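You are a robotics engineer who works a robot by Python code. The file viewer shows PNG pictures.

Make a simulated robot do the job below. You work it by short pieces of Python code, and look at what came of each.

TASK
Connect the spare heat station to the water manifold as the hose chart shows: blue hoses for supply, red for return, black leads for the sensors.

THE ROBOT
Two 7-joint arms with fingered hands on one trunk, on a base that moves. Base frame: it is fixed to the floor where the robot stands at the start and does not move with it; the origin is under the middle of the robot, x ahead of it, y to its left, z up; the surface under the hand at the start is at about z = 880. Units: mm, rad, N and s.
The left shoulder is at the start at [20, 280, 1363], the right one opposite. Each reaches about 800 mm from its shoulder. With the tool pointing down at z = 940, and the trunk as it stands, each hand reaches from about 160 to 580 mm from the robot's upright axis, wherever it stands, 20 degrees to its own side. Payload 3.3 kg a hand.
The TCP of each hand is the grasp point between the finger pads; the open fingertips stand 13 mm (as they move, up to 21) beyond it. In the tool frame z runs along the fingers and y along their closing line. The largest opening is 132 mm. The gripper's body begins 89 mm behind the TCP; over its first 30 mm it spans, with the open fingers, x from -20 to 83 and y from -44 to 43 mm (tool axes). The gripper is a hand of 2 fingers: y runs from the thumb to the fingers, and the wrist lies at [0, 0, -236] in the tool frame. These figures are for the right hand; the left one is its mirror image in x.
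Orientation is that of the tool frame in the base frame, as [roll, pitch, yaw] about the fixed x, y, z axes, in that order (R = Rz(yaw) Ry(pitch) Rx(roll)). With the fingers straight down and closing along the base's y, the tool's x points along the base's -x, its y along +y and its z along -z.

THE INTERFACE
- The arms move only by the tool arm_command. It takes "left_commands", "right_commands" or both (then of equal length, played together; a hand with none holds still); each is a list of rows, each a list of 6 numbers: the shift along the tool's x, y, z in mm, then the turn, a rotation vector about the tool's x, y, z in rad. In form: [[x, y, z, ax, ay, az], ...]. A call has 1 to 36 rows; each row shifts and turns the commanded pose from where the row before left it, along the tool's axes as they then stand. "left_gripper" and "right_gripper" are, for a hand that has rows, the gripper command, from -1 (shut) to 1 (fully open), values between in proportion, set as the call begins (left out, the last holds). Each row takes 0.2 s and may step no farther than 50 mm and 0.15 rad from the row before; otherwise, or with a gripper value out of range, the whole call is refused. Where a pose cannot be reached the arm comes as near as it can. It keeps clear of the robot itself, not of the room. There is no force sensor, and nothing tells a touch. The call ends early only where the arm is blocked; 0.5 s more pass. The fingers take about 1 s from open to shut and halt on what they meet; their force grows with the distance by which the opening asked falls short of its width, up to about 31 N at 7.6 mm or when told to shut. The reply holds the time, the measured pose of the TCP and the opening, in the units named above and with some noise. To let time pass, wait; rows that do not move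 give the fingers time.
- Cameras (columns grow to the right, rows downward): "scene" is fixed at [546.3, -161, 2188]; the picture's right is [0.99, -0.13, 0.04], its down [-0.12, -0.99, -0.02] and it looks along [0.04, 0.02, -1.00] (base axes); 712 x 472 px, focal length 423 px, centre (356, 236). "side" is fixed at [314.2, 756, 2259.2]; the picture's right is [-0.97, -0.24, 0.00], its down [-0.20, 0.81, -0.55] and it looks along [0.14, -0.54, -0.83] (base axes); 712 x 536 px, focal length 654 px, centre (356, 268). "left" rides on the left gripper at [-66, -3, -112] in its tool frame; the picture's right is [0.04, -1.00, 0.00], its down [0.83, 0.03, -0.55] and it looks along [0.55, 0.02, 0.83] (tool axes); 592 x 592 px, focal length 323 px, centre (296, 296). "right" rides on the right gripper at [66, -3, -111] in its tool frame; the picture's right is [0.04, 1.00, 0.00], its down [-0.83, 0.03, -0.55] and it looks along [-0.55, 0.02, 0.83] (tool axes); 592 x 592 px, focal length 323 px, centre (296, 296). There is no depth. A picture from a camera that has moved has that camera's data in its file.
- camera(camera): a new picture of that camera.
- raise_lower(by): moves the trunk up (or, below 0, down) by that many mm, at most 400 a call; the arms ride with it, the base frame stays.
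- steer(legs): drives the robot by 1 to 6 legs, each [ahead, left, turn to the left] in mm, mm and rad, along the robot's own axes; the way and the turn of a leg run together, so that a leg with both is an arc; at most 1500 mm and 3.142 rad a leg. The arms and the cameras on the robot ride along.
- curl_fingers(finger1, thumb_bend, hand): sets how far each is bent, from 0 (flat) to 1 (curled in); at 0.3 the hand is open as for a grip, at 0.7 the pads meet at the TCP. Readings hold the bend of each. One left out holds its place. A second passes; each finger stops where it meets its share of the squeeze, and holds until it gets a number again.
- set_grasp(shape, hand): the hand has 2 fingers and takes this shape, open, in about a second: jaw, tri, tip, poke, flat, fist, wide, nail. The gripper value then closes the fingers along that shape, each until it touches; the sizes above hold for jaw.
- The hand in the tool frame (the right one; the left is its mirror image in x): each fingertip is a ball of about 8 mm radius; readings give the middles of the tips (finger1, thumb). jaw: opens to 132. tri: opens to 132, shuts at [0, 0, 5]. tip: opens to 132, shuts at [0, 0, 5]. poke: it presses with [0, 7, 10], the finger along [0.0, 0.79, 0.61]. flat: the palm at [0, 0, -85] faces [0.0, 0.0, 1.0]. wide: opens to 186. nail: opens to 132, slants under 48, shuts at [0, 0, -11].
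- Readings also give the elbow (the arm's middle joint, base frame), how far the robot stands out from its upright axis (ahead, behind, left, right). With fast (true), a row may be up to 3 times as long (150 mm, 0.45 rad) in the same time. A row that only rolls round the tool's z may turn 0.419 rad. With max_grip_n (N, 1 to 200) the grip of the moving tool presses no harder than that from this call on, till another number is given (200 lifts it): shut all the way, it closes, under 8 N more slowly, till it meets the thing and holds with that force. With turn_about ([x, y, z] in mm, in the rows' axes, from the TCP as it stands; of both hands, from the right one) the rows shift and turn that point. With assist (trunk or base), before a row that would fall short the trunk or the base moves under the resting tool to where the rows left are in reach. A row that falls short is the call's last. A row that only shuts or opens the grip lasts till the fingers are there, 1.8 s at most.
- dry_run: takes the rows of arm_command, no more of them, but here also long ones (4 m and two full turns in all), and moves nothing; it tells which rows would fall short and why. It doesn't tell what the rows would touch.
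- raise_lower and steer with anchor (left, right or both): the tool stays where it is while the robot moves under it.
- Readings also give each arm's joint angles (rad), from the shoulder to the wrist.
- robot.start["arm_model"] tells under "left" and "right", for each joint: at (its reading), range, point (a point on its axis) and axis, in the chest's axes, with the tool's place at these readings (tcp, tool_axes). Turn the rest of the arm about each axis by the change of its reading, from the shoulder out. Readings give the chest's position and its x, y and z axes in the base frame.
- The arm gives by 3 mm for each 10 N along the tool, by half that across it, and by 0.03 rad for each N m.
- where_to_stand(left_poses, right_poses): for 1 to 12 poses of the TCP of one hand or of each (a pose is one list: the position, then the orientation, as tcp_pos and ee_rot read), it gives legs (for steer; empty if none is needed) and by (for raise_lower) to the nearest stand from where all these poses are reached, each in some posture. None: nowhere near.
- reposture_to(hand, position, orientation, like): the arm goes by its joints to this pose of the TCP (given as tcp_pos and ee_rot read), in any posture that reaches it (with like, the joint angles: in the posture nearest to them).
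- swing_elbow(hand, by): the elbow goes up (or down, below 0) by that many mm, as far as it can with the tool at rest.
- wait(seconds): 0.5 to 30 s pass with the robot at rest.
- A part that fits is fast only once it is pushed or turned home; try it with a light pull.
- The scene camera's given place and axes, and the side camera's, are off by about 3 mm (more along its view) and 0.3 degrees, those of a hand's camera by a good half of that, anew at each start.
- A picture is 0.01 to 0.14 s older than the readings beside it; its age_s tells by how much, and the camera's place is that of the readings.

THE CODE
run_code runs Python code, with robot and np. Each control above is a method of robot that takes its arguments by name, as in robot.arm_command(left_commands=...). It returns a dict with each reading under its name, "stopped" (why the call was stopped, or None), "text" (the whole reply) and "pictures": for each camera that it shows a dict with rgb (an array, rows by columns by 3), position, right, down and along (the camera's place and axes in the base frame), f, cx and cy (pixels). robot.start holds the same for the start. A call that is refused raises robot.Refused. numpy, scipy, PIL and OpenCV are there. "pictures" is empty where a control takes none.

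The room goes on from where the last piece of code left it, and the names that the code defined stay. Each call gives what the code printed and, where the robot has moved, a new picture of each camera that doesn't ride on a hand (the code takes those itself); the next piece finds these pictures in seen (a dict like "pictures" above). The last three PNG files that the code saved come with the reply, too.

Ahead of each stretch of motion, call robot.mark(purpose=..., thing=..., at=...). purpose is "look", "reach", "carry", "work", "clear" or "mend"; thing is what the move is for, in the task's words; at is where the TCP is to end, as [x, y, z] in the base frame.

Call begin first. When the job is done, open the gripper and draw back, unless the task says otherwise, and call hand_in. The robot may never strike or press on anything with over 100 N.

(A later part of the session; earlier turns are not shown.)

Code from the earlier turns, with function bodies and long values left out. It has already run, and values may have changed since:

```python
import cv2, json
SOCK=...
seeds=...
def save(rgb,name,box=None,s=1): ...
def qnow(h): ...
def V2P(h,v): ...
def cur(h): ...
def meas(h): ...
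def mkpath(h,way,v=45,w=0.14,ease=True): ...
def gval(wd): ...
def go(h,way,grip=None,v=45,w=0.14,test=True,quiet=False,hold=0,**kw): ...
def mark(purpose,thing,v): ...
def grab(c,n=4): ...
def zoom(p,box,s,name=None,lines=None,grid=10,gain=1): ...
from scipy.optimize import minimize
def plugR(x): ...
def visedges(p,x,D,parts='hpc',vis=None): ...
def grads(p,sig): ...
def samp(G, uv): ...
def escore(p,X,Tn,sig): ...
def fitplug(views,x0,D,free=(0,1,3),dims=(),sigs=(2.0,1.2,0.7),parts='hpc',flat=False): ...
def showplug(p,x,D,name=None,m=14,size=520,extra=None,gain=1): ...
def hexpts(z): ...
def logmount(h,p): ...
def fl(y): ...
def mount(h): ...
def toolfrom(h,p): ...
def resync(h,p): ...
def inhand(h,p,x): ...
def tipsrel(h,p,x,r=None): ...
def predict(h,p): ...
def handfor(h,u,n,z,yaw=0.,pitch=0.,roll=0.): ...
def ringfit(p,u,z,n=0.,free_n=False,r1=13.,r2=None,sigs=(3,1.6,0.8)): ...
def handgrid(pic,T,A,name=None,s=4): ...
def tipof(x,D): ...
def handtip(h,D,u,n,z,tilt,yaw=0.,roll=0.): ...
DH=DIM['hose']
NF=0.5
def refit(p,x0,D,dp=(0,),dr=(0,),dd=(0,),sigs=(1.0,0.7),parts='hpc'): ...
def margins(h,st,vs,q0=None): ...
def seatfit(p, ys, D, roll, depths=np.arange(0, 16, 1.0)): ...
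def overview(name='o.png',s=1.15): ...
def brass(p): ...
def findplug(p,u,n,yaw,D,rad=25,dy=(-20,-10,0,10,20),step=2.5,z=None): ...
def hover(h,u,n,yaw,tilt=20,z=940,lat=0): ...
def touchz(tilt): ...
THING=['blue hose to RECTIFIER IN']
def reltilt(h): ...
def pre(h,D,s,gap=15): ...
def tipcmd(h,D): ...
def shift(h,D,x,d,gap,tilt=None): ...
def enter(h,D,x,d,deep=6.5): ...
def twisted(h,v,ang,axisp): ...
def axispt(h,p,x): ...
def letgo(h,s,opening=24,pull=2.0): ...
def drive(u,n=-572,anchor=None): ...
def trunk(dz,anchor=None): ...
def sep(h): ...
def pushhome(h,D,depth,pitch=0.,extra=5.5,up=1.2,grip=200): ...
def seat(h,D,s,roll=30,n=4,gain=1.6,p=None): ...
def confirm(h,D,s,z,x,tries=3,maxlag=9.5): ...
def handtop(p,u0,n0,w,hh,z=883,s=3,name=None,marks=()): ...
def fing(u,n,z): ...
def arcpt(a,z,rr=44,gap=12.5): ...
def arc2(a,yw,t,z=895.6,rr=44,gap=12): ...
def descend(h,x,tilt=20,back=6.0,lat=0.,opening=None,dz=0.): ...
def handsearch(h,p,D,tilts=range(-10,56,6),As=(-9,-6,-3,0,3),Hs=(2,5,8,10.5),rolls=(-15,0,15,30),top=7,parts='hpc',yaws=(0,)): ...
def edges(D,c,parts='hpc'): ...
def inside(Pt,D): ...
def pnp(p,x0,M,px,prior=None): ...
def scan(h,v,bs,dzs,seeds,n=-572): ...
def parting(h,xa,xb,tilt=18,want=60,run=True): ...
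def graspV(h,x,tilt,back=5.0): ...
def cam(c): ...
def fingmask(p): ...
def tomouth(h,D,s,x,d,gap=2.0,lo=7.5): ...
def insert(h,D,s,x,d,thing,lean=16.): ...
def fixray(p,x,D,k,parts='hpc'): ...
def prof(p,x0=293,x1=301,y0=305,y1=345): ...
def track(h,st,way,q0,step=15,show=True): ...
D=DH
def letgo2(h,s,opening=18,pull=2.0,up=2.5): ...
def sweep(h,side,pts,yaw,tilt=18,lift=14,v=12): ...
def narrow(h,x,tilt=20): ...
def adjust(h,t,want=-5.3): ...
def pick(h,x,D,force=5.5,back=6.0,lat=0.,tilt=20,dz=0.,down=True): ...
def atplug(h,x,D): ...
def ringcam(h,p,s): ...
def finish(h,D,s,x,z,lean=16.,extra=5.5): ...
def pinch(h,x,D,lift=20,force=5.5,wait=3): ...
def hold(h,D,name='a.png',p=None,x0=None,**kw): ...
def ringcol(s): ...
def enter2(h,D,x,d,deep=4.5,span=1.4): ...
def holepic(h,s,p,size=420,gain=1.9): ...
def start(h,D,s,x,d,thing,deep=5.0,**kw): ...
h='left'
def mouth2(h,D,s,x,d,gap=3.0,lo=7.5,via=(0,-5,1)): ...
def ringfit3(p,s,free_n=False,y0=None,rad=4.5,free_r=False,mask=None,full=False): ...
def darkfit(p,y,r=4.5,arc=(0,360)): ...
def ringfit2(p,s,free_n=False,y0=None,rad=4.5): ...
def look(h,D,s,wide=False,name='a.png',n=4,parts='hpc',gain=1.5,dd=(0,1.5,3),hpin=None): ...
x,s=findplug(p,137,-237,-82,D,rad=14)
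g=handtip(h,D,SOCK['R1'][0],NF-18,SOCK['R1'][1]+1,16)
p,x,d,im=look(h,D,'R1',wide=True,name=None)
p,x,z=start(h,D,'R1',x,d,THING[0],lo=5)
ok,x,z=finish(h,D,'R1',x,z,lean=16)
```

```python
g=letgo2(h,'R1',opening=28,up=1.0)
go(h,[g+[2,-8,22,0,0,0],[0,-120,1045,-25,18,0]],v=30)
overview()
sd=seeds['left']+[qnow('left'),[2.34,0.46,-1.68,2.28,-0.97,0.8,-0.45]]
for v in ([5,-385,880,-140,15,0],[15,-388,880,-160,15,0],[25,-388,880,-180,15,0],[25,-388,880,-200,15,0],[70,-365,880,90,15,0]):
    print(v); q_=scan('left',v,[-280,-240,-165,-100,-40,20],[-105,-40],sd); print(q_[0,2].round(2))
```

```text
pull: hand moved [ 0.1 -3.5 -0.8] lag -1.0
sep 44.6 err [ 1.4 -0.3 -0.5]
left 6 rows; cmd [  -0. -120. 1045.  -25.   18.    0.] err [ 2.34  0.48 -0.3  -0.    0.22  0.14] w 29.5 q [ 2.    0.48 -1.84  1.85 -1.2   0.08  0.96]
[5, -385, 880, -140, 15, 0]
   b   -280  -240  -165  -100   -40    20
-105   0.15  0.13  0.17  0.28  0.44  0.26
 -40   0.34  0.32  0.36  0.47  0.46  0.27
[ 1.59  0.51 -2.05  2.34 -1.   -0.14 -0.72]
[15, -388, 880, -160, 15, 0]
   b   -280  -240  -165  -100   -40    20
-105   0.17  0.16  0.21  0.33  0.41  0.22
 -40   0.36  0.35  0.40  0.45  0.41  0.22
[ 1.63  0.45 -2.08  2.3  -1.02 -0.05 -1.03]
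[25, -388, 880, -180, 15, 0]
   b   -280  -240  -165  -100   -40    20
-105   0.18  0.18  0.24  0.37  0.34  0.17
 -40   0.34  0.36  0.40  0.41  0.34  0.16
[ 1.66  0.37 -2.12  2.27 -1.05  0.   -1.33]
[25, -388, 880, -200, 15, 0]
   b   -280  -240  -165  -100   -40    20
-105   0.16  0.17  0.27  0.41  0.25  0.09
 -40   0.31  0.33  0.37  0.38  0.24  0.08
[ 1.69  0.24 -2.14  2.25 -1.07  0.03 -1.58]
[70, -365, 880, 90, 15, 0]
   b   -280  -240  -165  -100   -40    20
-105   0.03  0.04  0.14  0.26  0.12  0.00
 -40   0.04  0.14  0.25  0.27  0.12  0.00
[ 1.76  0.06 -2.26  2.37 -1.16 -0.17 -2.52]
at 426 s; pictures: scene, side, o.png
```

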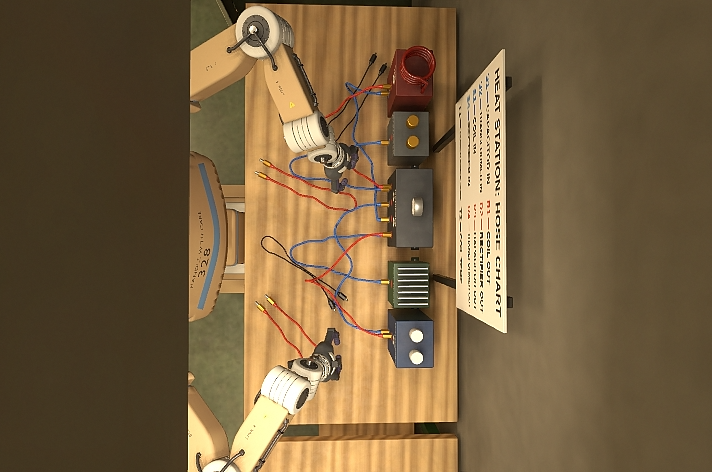

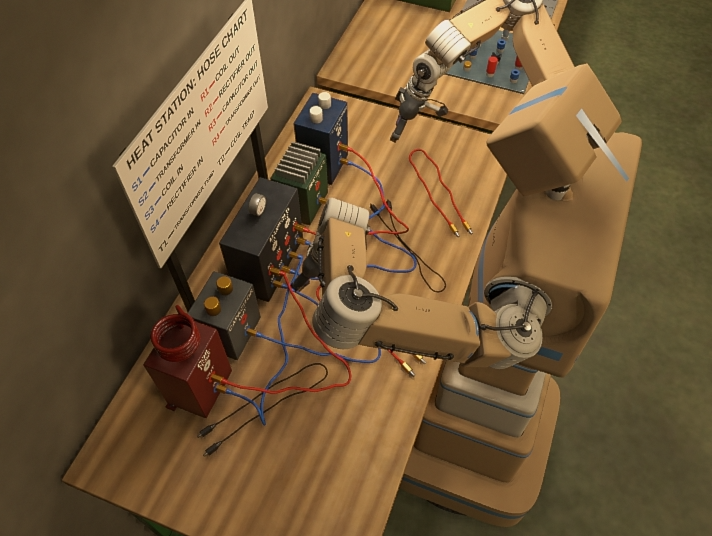

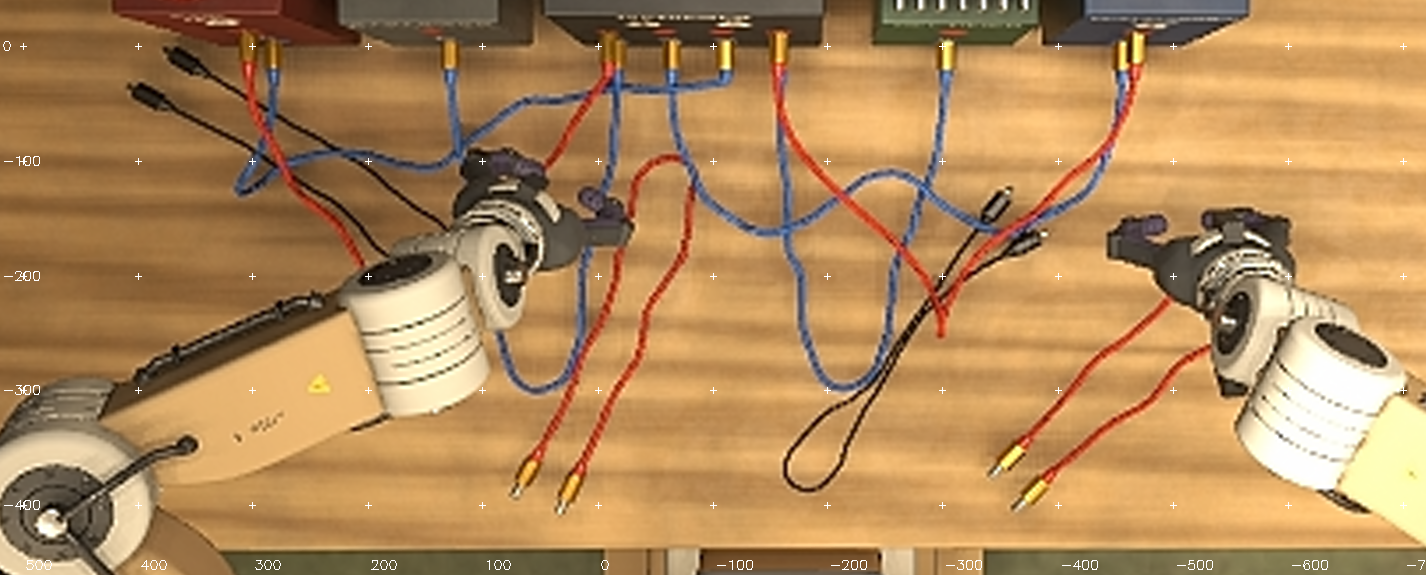

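```python
def check(h,socks,p=None,D=DH,n=10,name='a.png',size=300):
    p=p or fingmask(grab(h,n)); ims=[]
    for s in socks:
        ys,sc,X=ringfit2(p,s,rad=3); best=None
        for r0 in (0,15,30,-15):
            for d0 in (D['pl']-3,D['pl']-1.5,D['pl']):
                def mk(z):
                    x=np.array([0,0,0,0,0,z[1]]); x[:3]=[ys[0]+z[2],ys[2]-(D['L']/2+D['pl']-z[0]),ys[1]]; return x
                z=np.array([d0,r0,0.])
                for sig in(1.0,0.6):
                    v=visedges(p,mk(z),D,'hc')[2]
                    if v.sum()<10: break
                    o=minimize(lambda zz:-escore(p,*visedges(p,mk(zz),D,'hc',v)[:2],sig),z,method='Nelder-Mead',options=dict(initial_simplex=z+np.vstack([np.zeros(3),np.diag([.7,5,.3])]),xatol=.03,fatol=1e-4)); z=o.x
                else:
                    if best is None or -o.fun>best[0]: best=(-o.fun,z,mk(z))
        if best is None: print(s,'hidden'); continue
        print(s,'depth %.1f roll %.0f du %.1f'%tuple(best[1]),'score %.2f'%best[0],'ring',ys[:2].round(1),round(sc,2)); ims.append(showplug(p,best[2],D,size=size,m=10,gain=1.6,extra=[(X,(255,255,0))]))
    if name and ims: save(np.hstack(ims),name)
    return p
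p=check('left',['R1','R4','S1','S2'])
save(np.clip(p['rgb']*1.4,0,255).astype(np.uint8),'b.png')
```

```text
R1 depth 14.3 roll 41 du -0.6 score 0.88 ring [-20.3 976.7] 0.33
R4 depth 13.2 roll 16 du 0.4 score 0.90 ring [-157.2  976.7] 0.28
S1 depth 13.2 roll 0 du 0.0 score 0.95 ring [-20.3 922.1] 0.34
S2 depth 13.0 roll 19 du 0.2 score 0.99 ring [-65.9 922.1] 0.36
at 426 s; pictures: a.png, b.png
```

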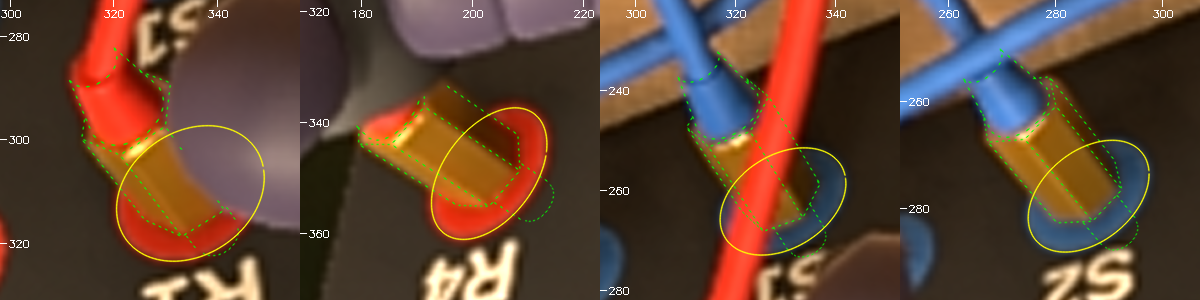

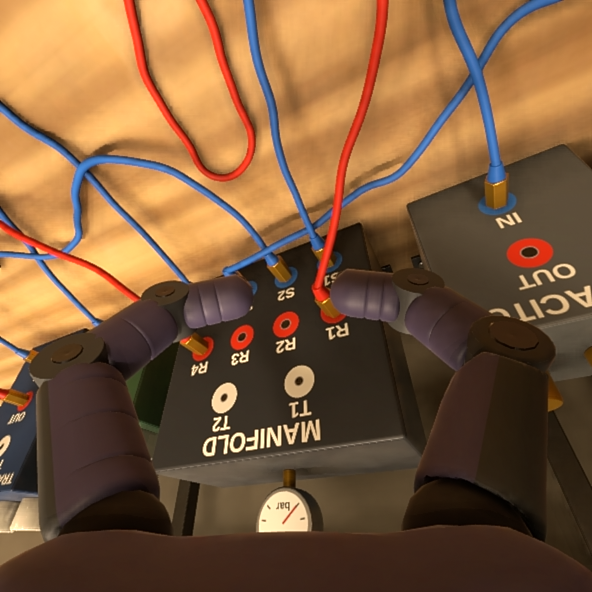

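```python
THING[0]='red hose plug for CAPACITOR OUT'
fw,lf=fl(-200); hv=[*(np.array([63,-372])-lf*20+fw*2),948,-200,18,0]; mark('reach',THING[0],hv)
go(h,[[20,-220,1020,-90,18,0],[60,-320,985,-165,18,0],hv],v=40,w=0.14,grip=gval(76))
p=fingmask(grab(h,3)); xa,sa=findplug(p,63,-372,-200,D,rad=15); xb,sb=findplug(p,25,-388,-200,D,rad=15); print(xa.round(1),sa,xb.round(1),sb,sep(h))
save(np.hstack([showplug(p,xa,D,size=592,m=40,gain=1.3),np.clip(p['rgb']*1.3,0,255).astype(np.uint8)]),'a.png')
```

```text
left 24 rows; cmd [  82.5 -367.   948.  -200.    18.     0. ] err [ 1.21 -0.44  0.8   0.06  0.05  0.14] w 75.7 q [ 1.95  0.5  -2.12  2.36 -1.14  0.29 -1.73]
[  62.6 -367.2  886.8 -209.4    0.    -1.6] 1.0428133040224896 [  24.5 -380.5  886.8 -206.1    0.     2.1] 0.9539652844633647 92.6
at 432 s; pictures: scene, side, a.png
```

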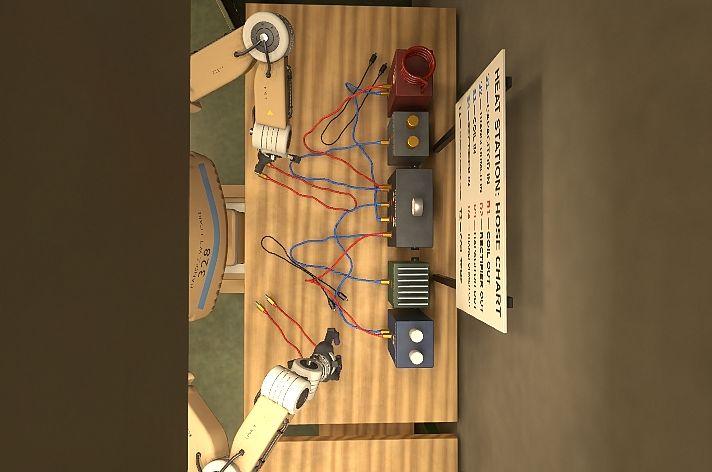

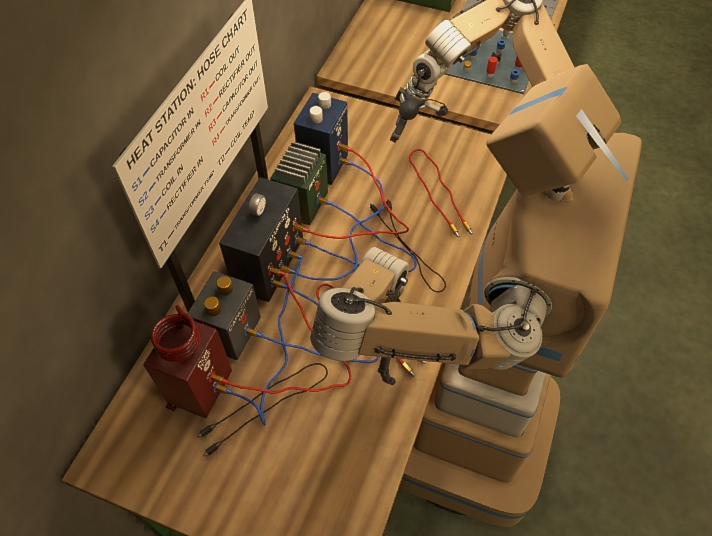

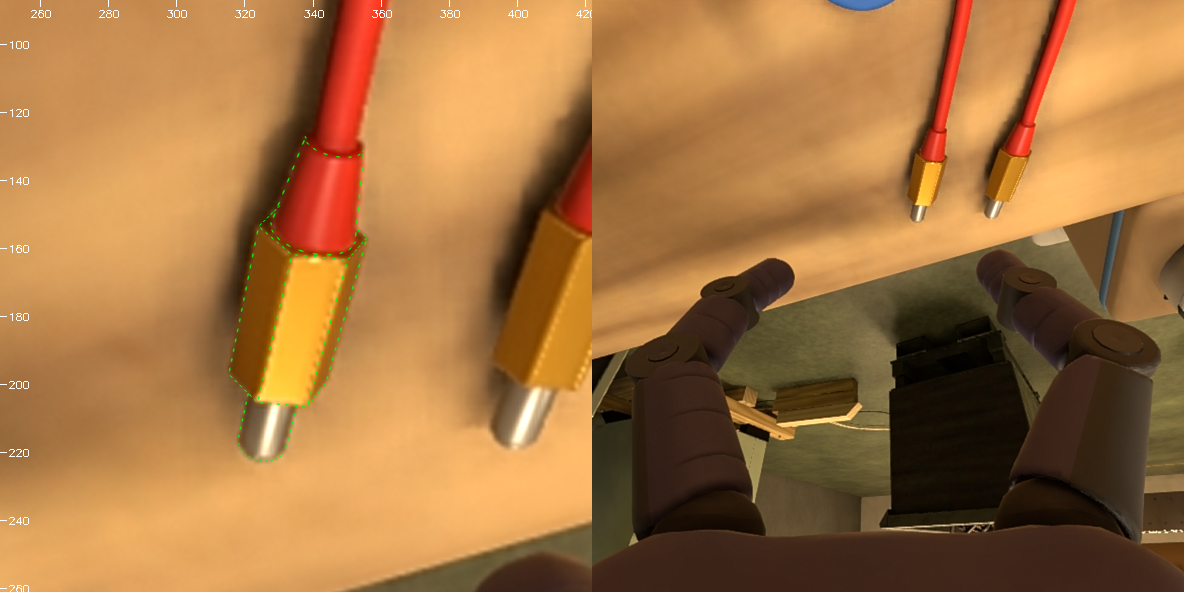

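```python
fw,lf=fl(xa[3]); sp=(xb-xa)[:2]@lf; ax=(xb-xa)[:2]@fw; print(sp,ax)
sweep(h,+1,[xa[:2]+lf*sp/2+fw*(ax-2),xa[:2]+lf*47+fw*(ax-2)],xa[3])
p,x=narrow(h,xa,tilt=15)
p,x=pick(h,x,D,tilt=15,back=5.5)
```

```text
39.66154722379807 -7.125894507592064
z 897.4 897.4
[  62.7 -368.8  886.8 -209.2    0.    -1.8] 1.11 sep 48.0
left 2 rows; cmd [  61.4 -366.5  877.4 -209.2   15.     0. ] err [ 1.41 -1.93  0.38 -0.12  0.13 -0.03] w 24.7 q [ 1.74  0.34 -2.18  2.26 -1.1   0.02 -1.83]
at plug [  63.  -367.4  886.8 -209.2   -0.5   -2.3] 1.09 tips [-3.9 -1.4  3.2] (free [-4.3 -1.4  3.6] 1.09 ) z 877.8 [[-0.5, 20.1, -11.8], [0.0, -21.0, -12.1]]
sep [31.6, 29.2] 25.5
held: plug [  64.2 -369.5  901.9 -209.    11.1   -3.1] score [1.12, 1.12, 1.12] rel tilt [3.7, 3.7, 3.7] rel yaw 0.2 tips [-3.6  0.7  8.4]
at 439 s; pictures: scene, side, a.png
```

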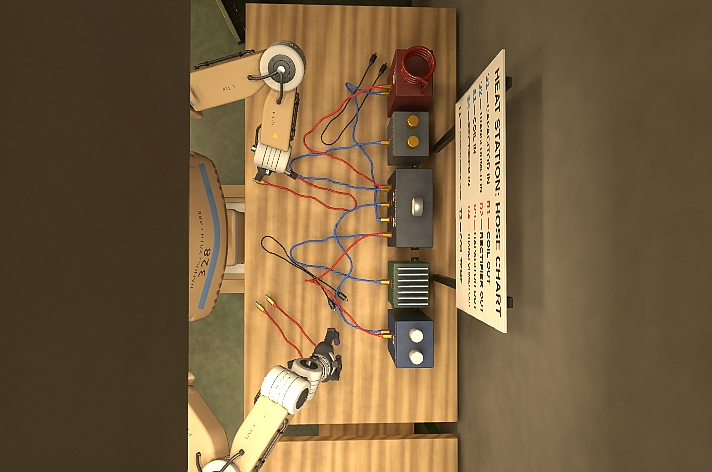

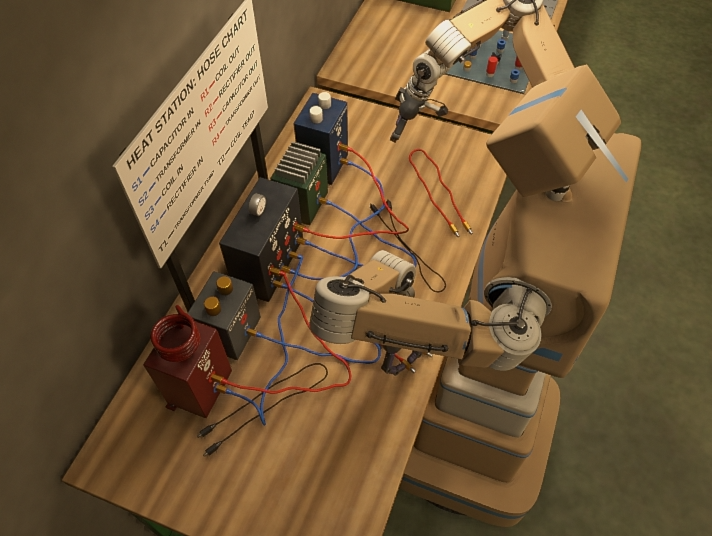

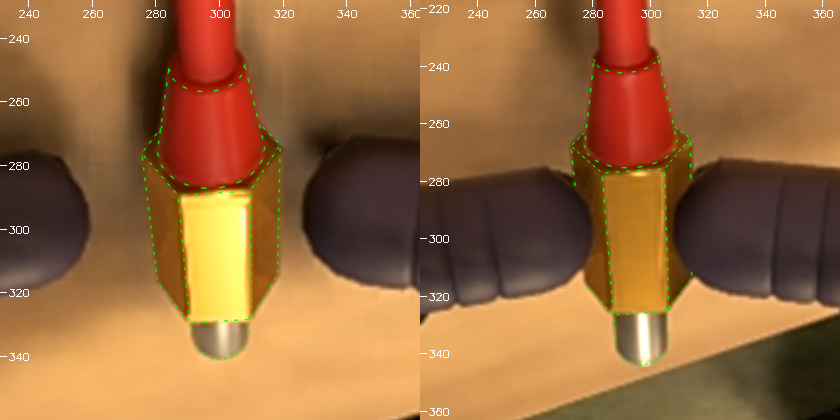

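```python
g=handtip(h,D,SOCK['capO'][0],NF-18,SOCK['capO'][1]+3,13); mark('carry',THING[0],g)
go(h,[[62,-350,970,-200,15,0],[60,-280,1090,-140,15,0],[90,-200,1110,-65,16,0],[120,-125,1040,-10,15,0],g+[0,-14,8,0,0,0],g],v=36,w=0.14,grip=-1,max_grip_n=14)
p,x,d,im=look(h,D,'capO',wide=True,name=None)
save(np.hstack([cv2.resize(im,(592,592)),np.clip(p['rgb']*1.4,0,255).astype(np.uint8)]),'a.png'); overview()
```

```text
left 31 rows; cmd [120.6 -45.4 970.9  -0.1  13.    0. ] err [ 0.87 -1.11  0.97 -0.11  0.12  0.09] w 7.5 q [ 1.88  0.49 -2.08  1.38 -1.1   0.14  0.91]
score 0.85 tip-hole [  1.1 -21.5   8.2] off ray [ 0.2 -5.8] yaw -1.8 pitch 14.8 roll -2 rel -1.8 tips [-0.9  0.7  4.6] raw h 6.8 ring [119.5 977.8] 1.6 0.46 hand [121.2 -45.1 972.3  -0.1  13.1  -0.1]
at 447 s; pictures: scene, side, a.png, o.png
```

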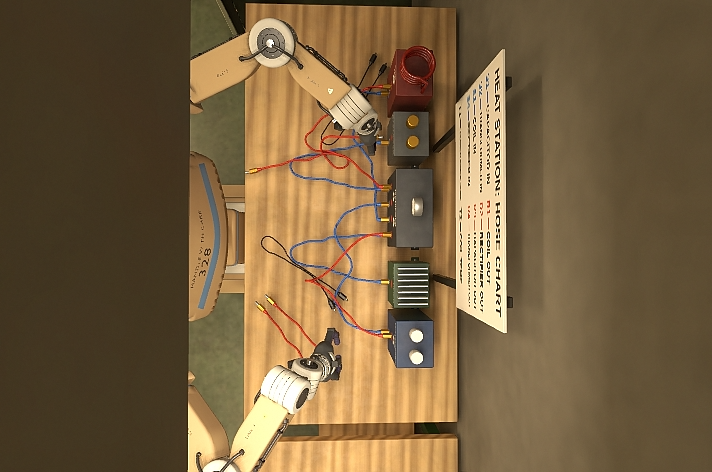

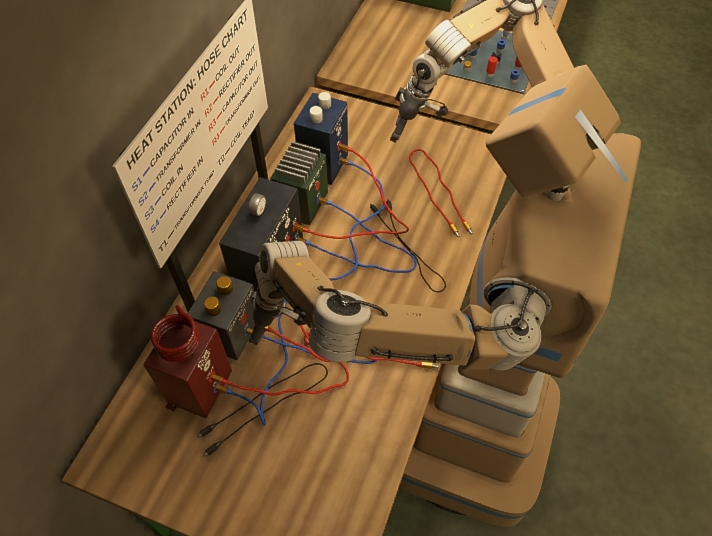

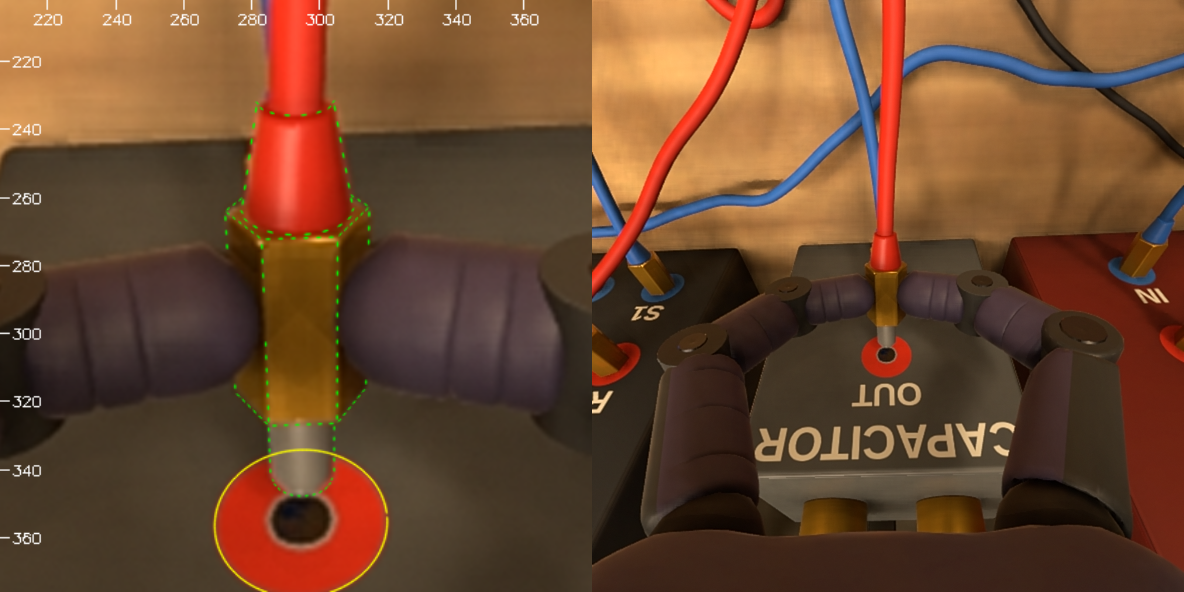

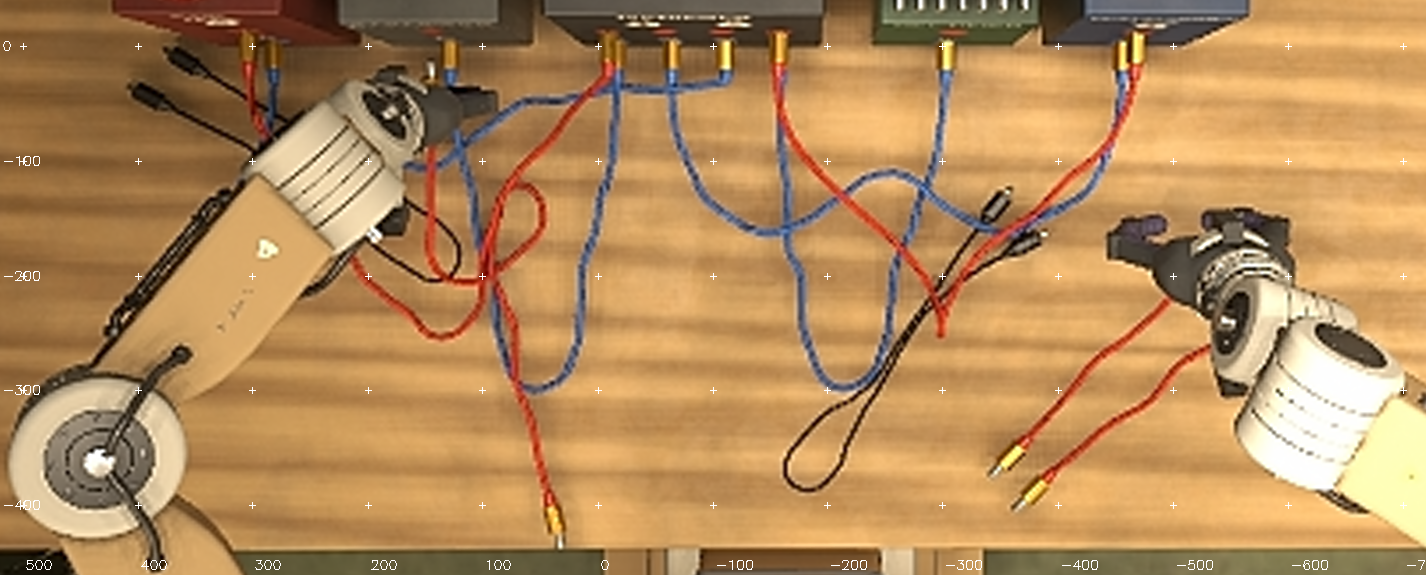

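```python
p,x,z=start(h,D,'capO',x,d,THING[0],lo=4)
```

```text
score 0.91 tip-hole [ 0.8 -3.8  0.1] off ray [ 0.7 -3.4] yaw -0.1 pitch 3.9 roll -1 rel 0.1 tips [-0.8  1.1  4.6] raw h 5.6 ring [120.7 976.8] 1.1 0.5 hand [121.3 -29.5 968.    1.7   4.1   0. ]
left 7 rows; cmd [117.8 -19.8 968.1   1.7   4.    0. ] err [ 0.88 -1.47 -0.06  0.07  0.07 -0.03] w 7.6 q [ 1.79  0.17 -2.27  0.73 -1.18  0.58  0.66]
depth 2.7 yaw -0.3 pitch 1.9 roll -1 score 0.82 tips [1.  0.5 2.3] ring [119.5 977.5] 0.48 hand [119.5 -21.3 967.8   1.8   4.   -0.1]
at 451 s; pictures: scene, side, a.png
```

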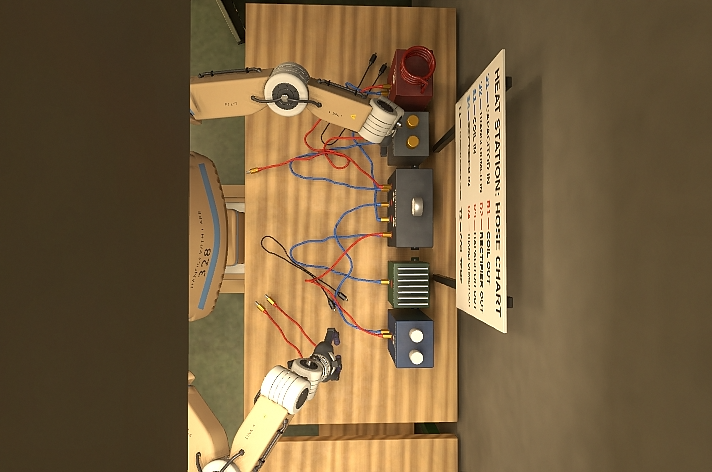

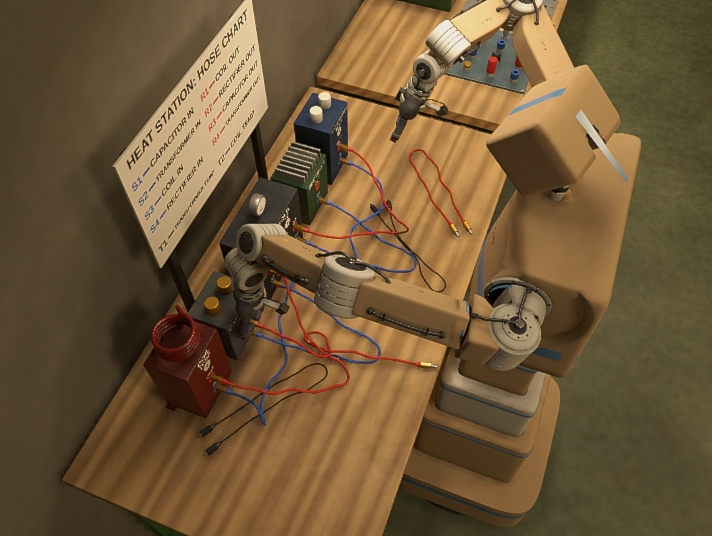

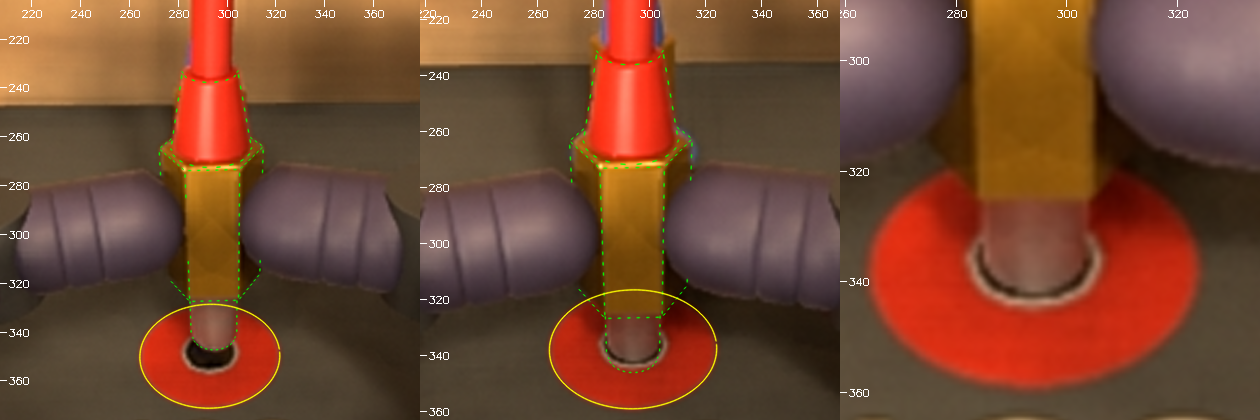

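```python
ok,x,z=finish(h,D,'capO',x,z,lean=17)
```

```text
depth 4.6 yaw -1.2 pitch 2.8 roll -2 score 0.80 tips [0.9 0.3 2. ] ring [119.8 977.5] 0.51 hand [120.3 -17.1 968.    2.   16.7   0. ]
left 7 rows; cmd [117.7  -4.  972.4   1.7  17.    0. ] err [ 3.   -6.2  -2.1   0.1  -0.56  0.09] w 4.3 q [ 1.82  0.42 -2.06  1.19 -1.09  0.13  0.85]
depth 11.7 yaw -1.7 pitch -1.3 roll -2 score 0.87 tips [ 0.2 -0.2  3.7] ring [120.  977.2] 0.52 hand [120.5 -10.7 970.3   1.9  16.2   0.1]
left 2 rows; cmd [117.   -1.2 971.9   1.7  17.    0. ] err [ 3.32 -7.55 -1.5   0.21 -0.67  0.09] w 4.3 q [ 1.82  0.41 -2.06  1.17 -1.09  0.14  0.84]
depth 14.0 yaw -1.6 pitch -1.3 roll -2 score 0.84 tips [ 0.8 -0.2  3.2] ring [119.7 976.6] 0.52 hand [120.1  -7.9 969.3   1.8  16.2   0.1]
left 2 rows; cmd [116.4   0.2 971.4   1.7  17.    0. ] err [ 3.58 -8.75 -1.11  0.23 -0.67  0.14] w 4.3 q [ 1.82  0.4  -2.06  1.16 -1.09  0.14  0.84]
depth 13.8 yaw -0.7 pitch -0.9 roll -2 score 0.85 tips [0.6 0.2 3. ] ring [119.5 976.3] 0.52 hand [119.6  -8.4 969.3   1.9  16.2   0.1]
HOME
at 455 s; pictures: scene, side, a.png
```

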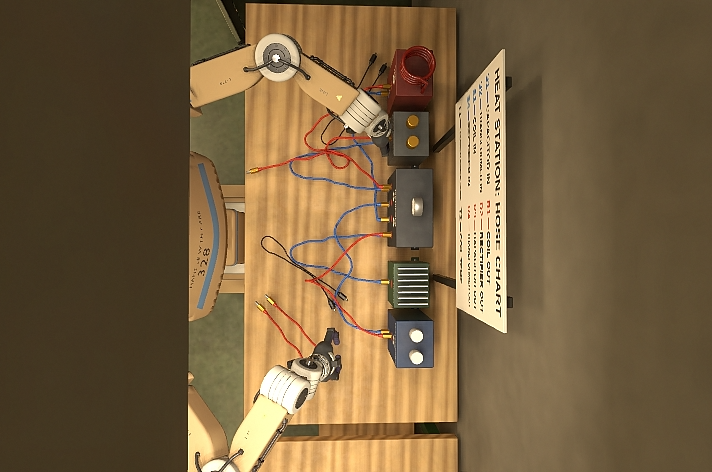

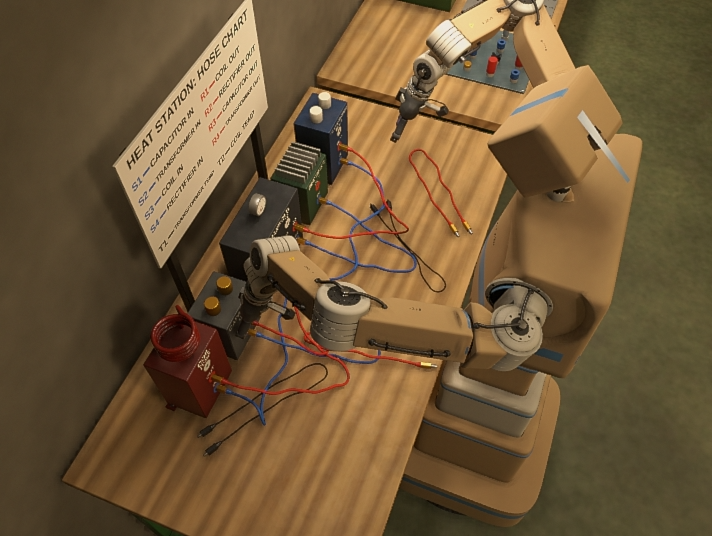

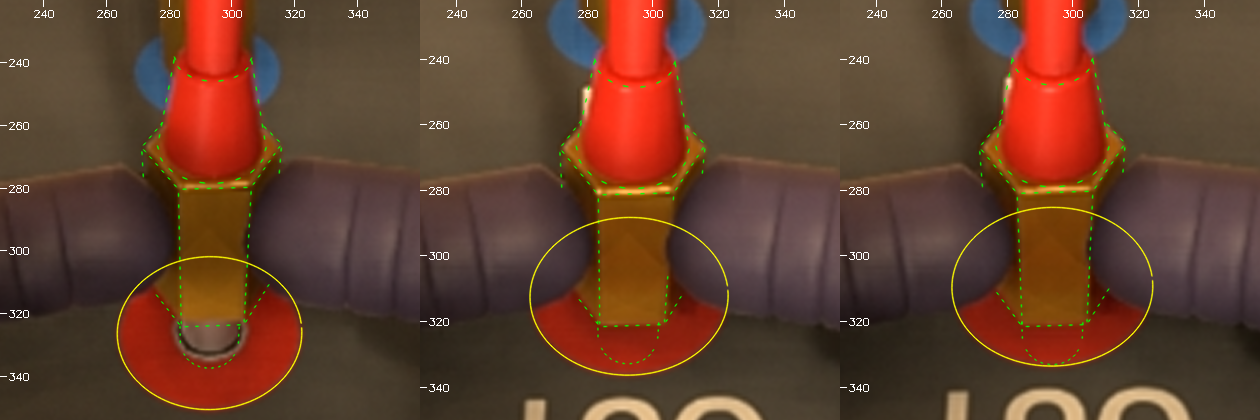

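```python
g=letgo2(h,'capO',opening=24,up=1.0)
go(h,[g+[0,-8,22,0,0,0],g+[-5,-50,65,-8,0,0]],v=25,quiet=True)
THING[0]='red hose plug for R3'; hv=hover(h,42,-402,-166,15,945); mark('reach',THING[0],hv)
go(h,[[80,-200,1050,-80,17,0],[45,-340,1000,-150,17,0],hv],v=42)
p=fingmask(grab(h,3)); x,s=findplug(p,42,-400,-166,D,rad=16); print(x.round(1),s)
save(np.hstack([showplug(p,x,D,size=592,m=60,gain=1.3),np.clip(p['rgb']*1.3,0,255).astype(np.uint8)]),'a.png'); overview()
```

```text
pull: hand moved [ 0.3 -1.   0.8] lag 1.5
sep 39.6 err [ 3.9 -1.8  1.1]
DRY: left hand would fall short: row 22 (row 22: joint 3, 4 at its end (1 is at the shoulder); short by 11.0 mm and 0.035 rad; the last pose is in reach with the trunk moved by 50.0 mm; with assist the robot looks for a place from which the rows are in reach)
Traceback (most recent call last):
  File "code178", line 4, in <module>
    go(h,[[80,-200,1050,-80,17,0],[45,-340,1000,-150,17,0],hv],v=42)
    ~~^^^^^^^^^^^^^^^^^^^^^^^^^^^^^^^^^^^^^^^^^^^^^^^^^^^^^^^^^^^^^^
  File "code14", line 32, in go
    if not t.startswith('every'): print('DRY:',t); raise RuntimeError('not in reach')
                                                   ^^^^^^^^^^^^^^^^^^^^^^^^^^^^^^^^^^
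RuntimeError: not in reach
at 460 s; pictures: scene, side
```

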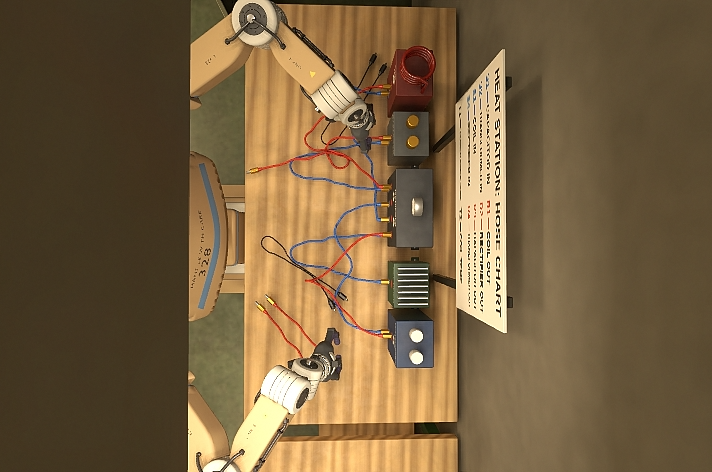

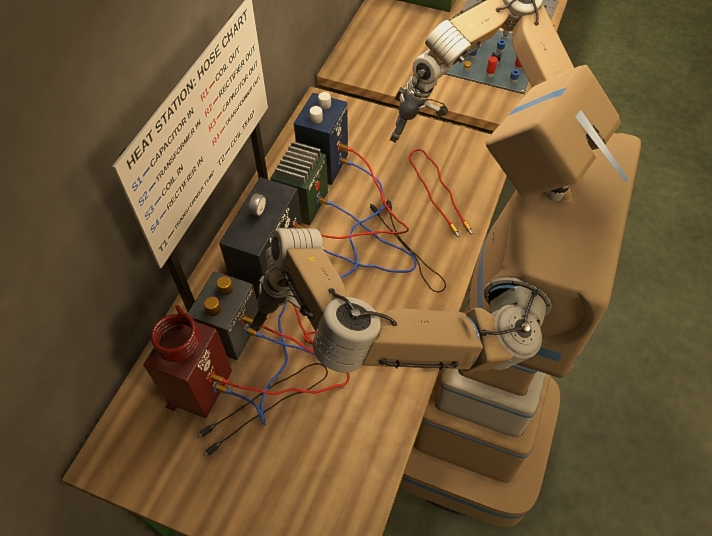

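```python
trunk(-60)
hv=hover(h,42,-402,-166,19,942)
go(h,[[80,-200,1060,-80,18,0],[45,-335,1000,-150,20,0],hv],v=42)
p=fingmask(grab(h,3)); x,s=findplug(p,42,-400,-166,D,rad=16); print(x.round(1),s)
save(np.hstack([showplug(p,x,D,size=592,m=60,gain=1.3),np.clip(p['rgb']*1.3,0,255).astype(np.uint8)]),'a.png'); overview()
```

```text
stand [-164.78 -569.31  -59.8    -0.  ]
left 23 rows; cmd [  41.5 -403.9  942.  -166.    19.     0. ] err [-0.86 -0.47 -2.   -0.16 -0.04  0.03] w 24.8 q [ 1.62  0.57 -2.04  2.37 -1.09  0.01 -1.18]
[  39.9 -405.6  886.8 -165.1    0.     1.3] 1.0068202232850225
at 467 s; pictures: scene, side, a.png, o.png
```

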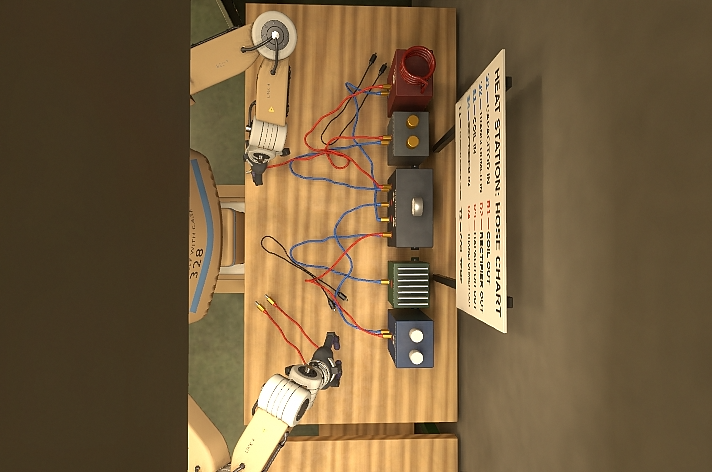

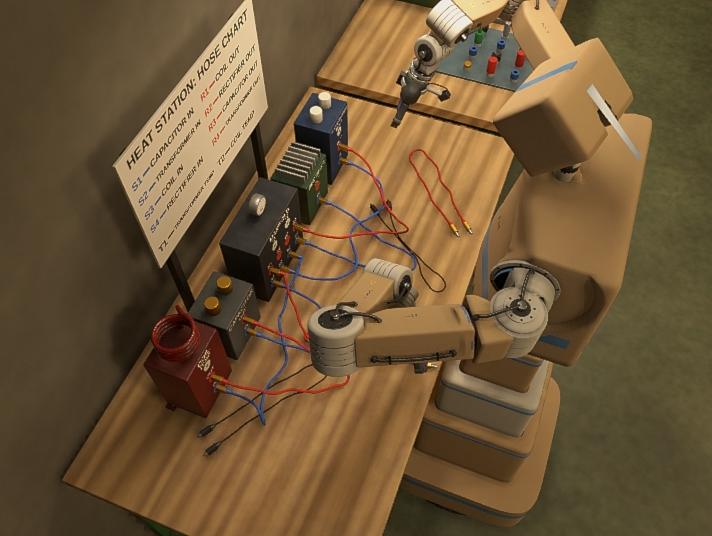

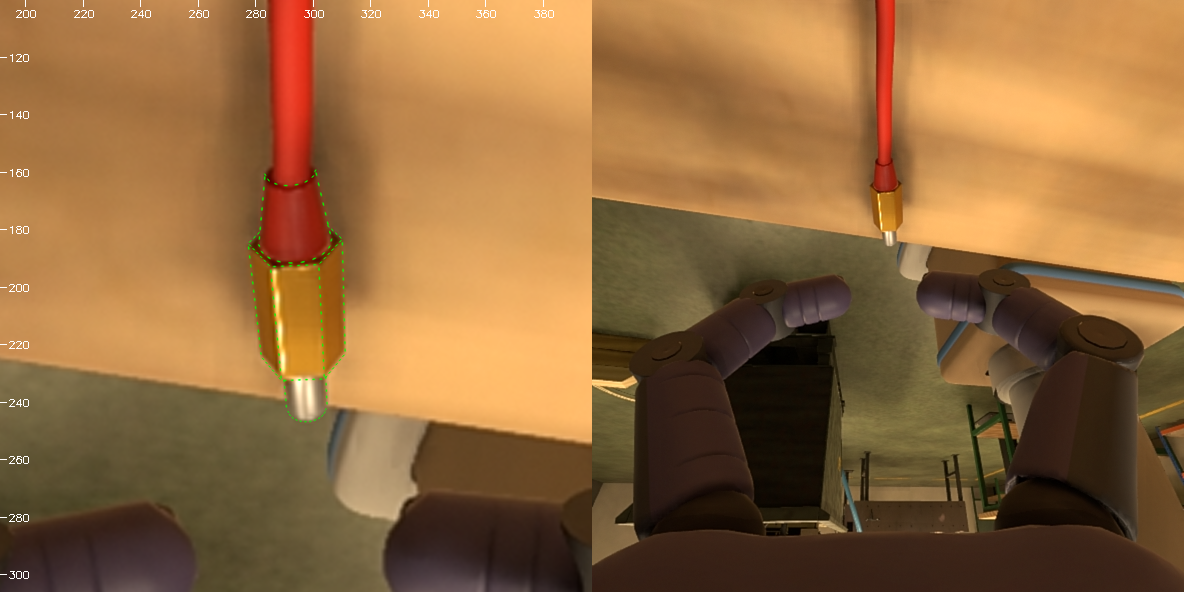

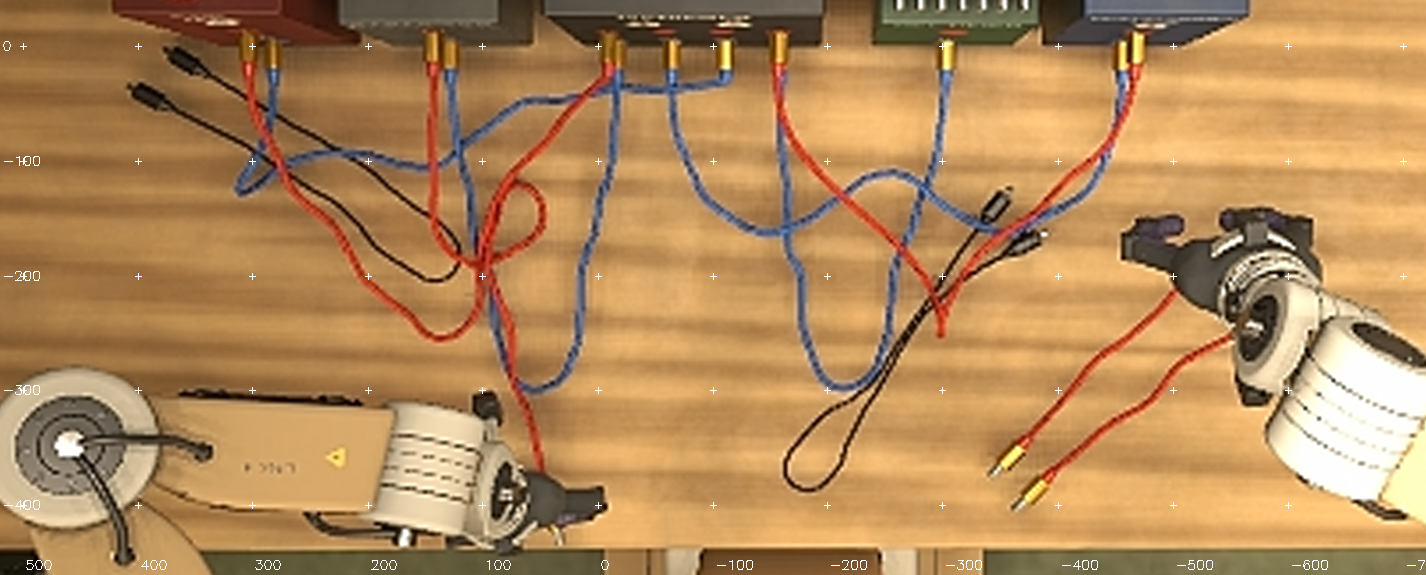

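```python
p,x=pick(h,x,D,tilt=17,back=6.5)
```

```text
left 5 rows; cmd [  40.8 -402.4  877.7 -165.1   17.     0. ] err [ 1.39  2.04  0.24 -0.11 -0.21 -0.03] w 25.4 q [ 1.44  0.53 -2.11  2.21 -1.04 -0.16 -1.31]
at plug [  39.2 -407.8  886.8 -164.9    0.1    0.5] 1.19 tips [-10.5  -0.1   2.6] (free [-9.8 -0.2  2. ] 1.19 ) z 877.9 [[0.3, 19.9, -12.0], [-0.2, -19.9, -12.3]]
at plug [  40.3 -407.7  886.8 -164.8    0.4    0.3] 1.11 tips [-5.3  0.4  3.2] (free [-3.6  0.4  1.9] 1.13 ) z 878.0 [[0.4, 19.3, -10.9], [1.0, -20.2, -11.0]]
sep [29.0, 27.5] 27.9
held: plug [  39.5 -407.9  900.5 -166.6    4.7   -0.1] score [1.15, 1.15, 1.15] rel tilt [12.0, 12.0, 12.0] rel yaw -1.3 tips [-3.6  0.4  6. ]
at 472 s; pictures: scene, side, a.png
```

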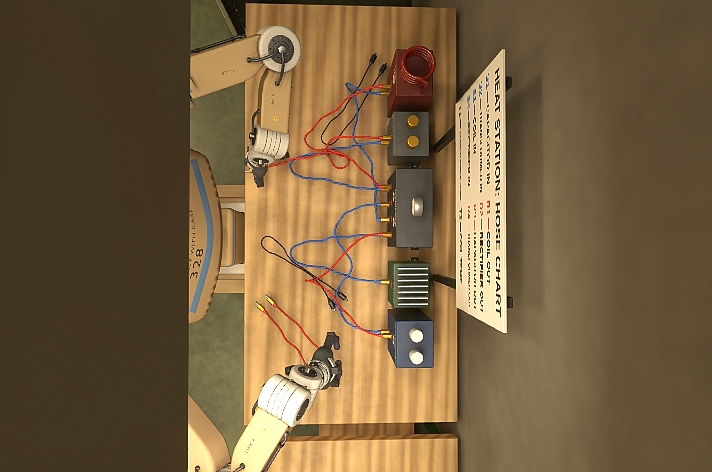

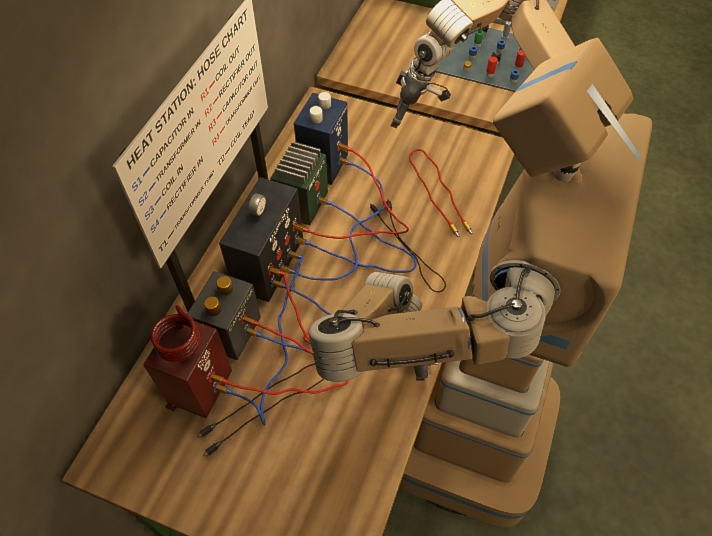

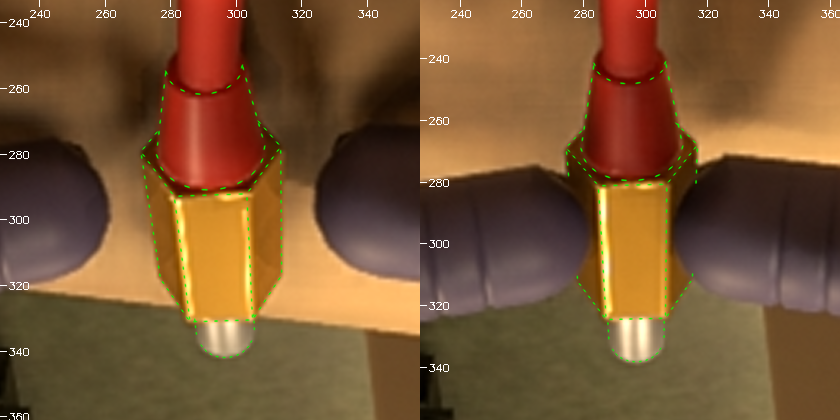

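```python
g=handtip(h,D,SOCK['R3'][0],NF-18,SOCK['R3'][1]+4,13); mark('carry',THING[0],g)
go(h,[[10,-375,945,-150,20,0],[-50,-320,1020,-110,20,0]],v=30,w=0.14,grip=-1,max_grip_n=14)
drive(-275)
go(h,[[-150,-220,1045,-55,18,0],[-120,-125,1020,-10,15,0],g+[0,-14,8,0,0,0],g],v=32,w=0.14)
p,x,d,im=look(h,D,'R3',wide=True,name=None)
save(np.hstack([cv2.resize(im,(592,592)),np.clip(p['rgb']*1.4,0,255).astype(np.uint8)]),'a.png'); overview()
```

```text
left 10 rows; cmd [ -50. -320. 1020. -110.   20.    0.] err [-0.52  1.01 -1.6  -0.25 -0.06  0.14] w 9.2 q [ 1.76  0.56 -1.79  2.31 -1.03  0.09 -0.17]
stand [-274.58 -572.16  -56.9     0.  ]
left 18 rows; cmd [-113.3  -44.6  974.9    1.3   13.     0. ] err [ 0.8  -1.87  1.34 -0.41  0.35 -0.03] w 7.4 q [ 1.67  0.16 -1.92  1.15 -1.18  0.02  1.03]
score 0.89 tip-hole [  2.1 -21.6  10.9] off ray [ 1.5 -3.7] yaw 0.3 pitch 9.5 roll -1 rel 3.7 tips [-1.2  0.5  3.6] raw h 4.7 ring [-113.6  977.5] 0.9 0.48 hand [-112.3  -45.1  976.5    1.    13.2   -0.1]
at 481 s; pictures: scene, side, a.png, o.png
```

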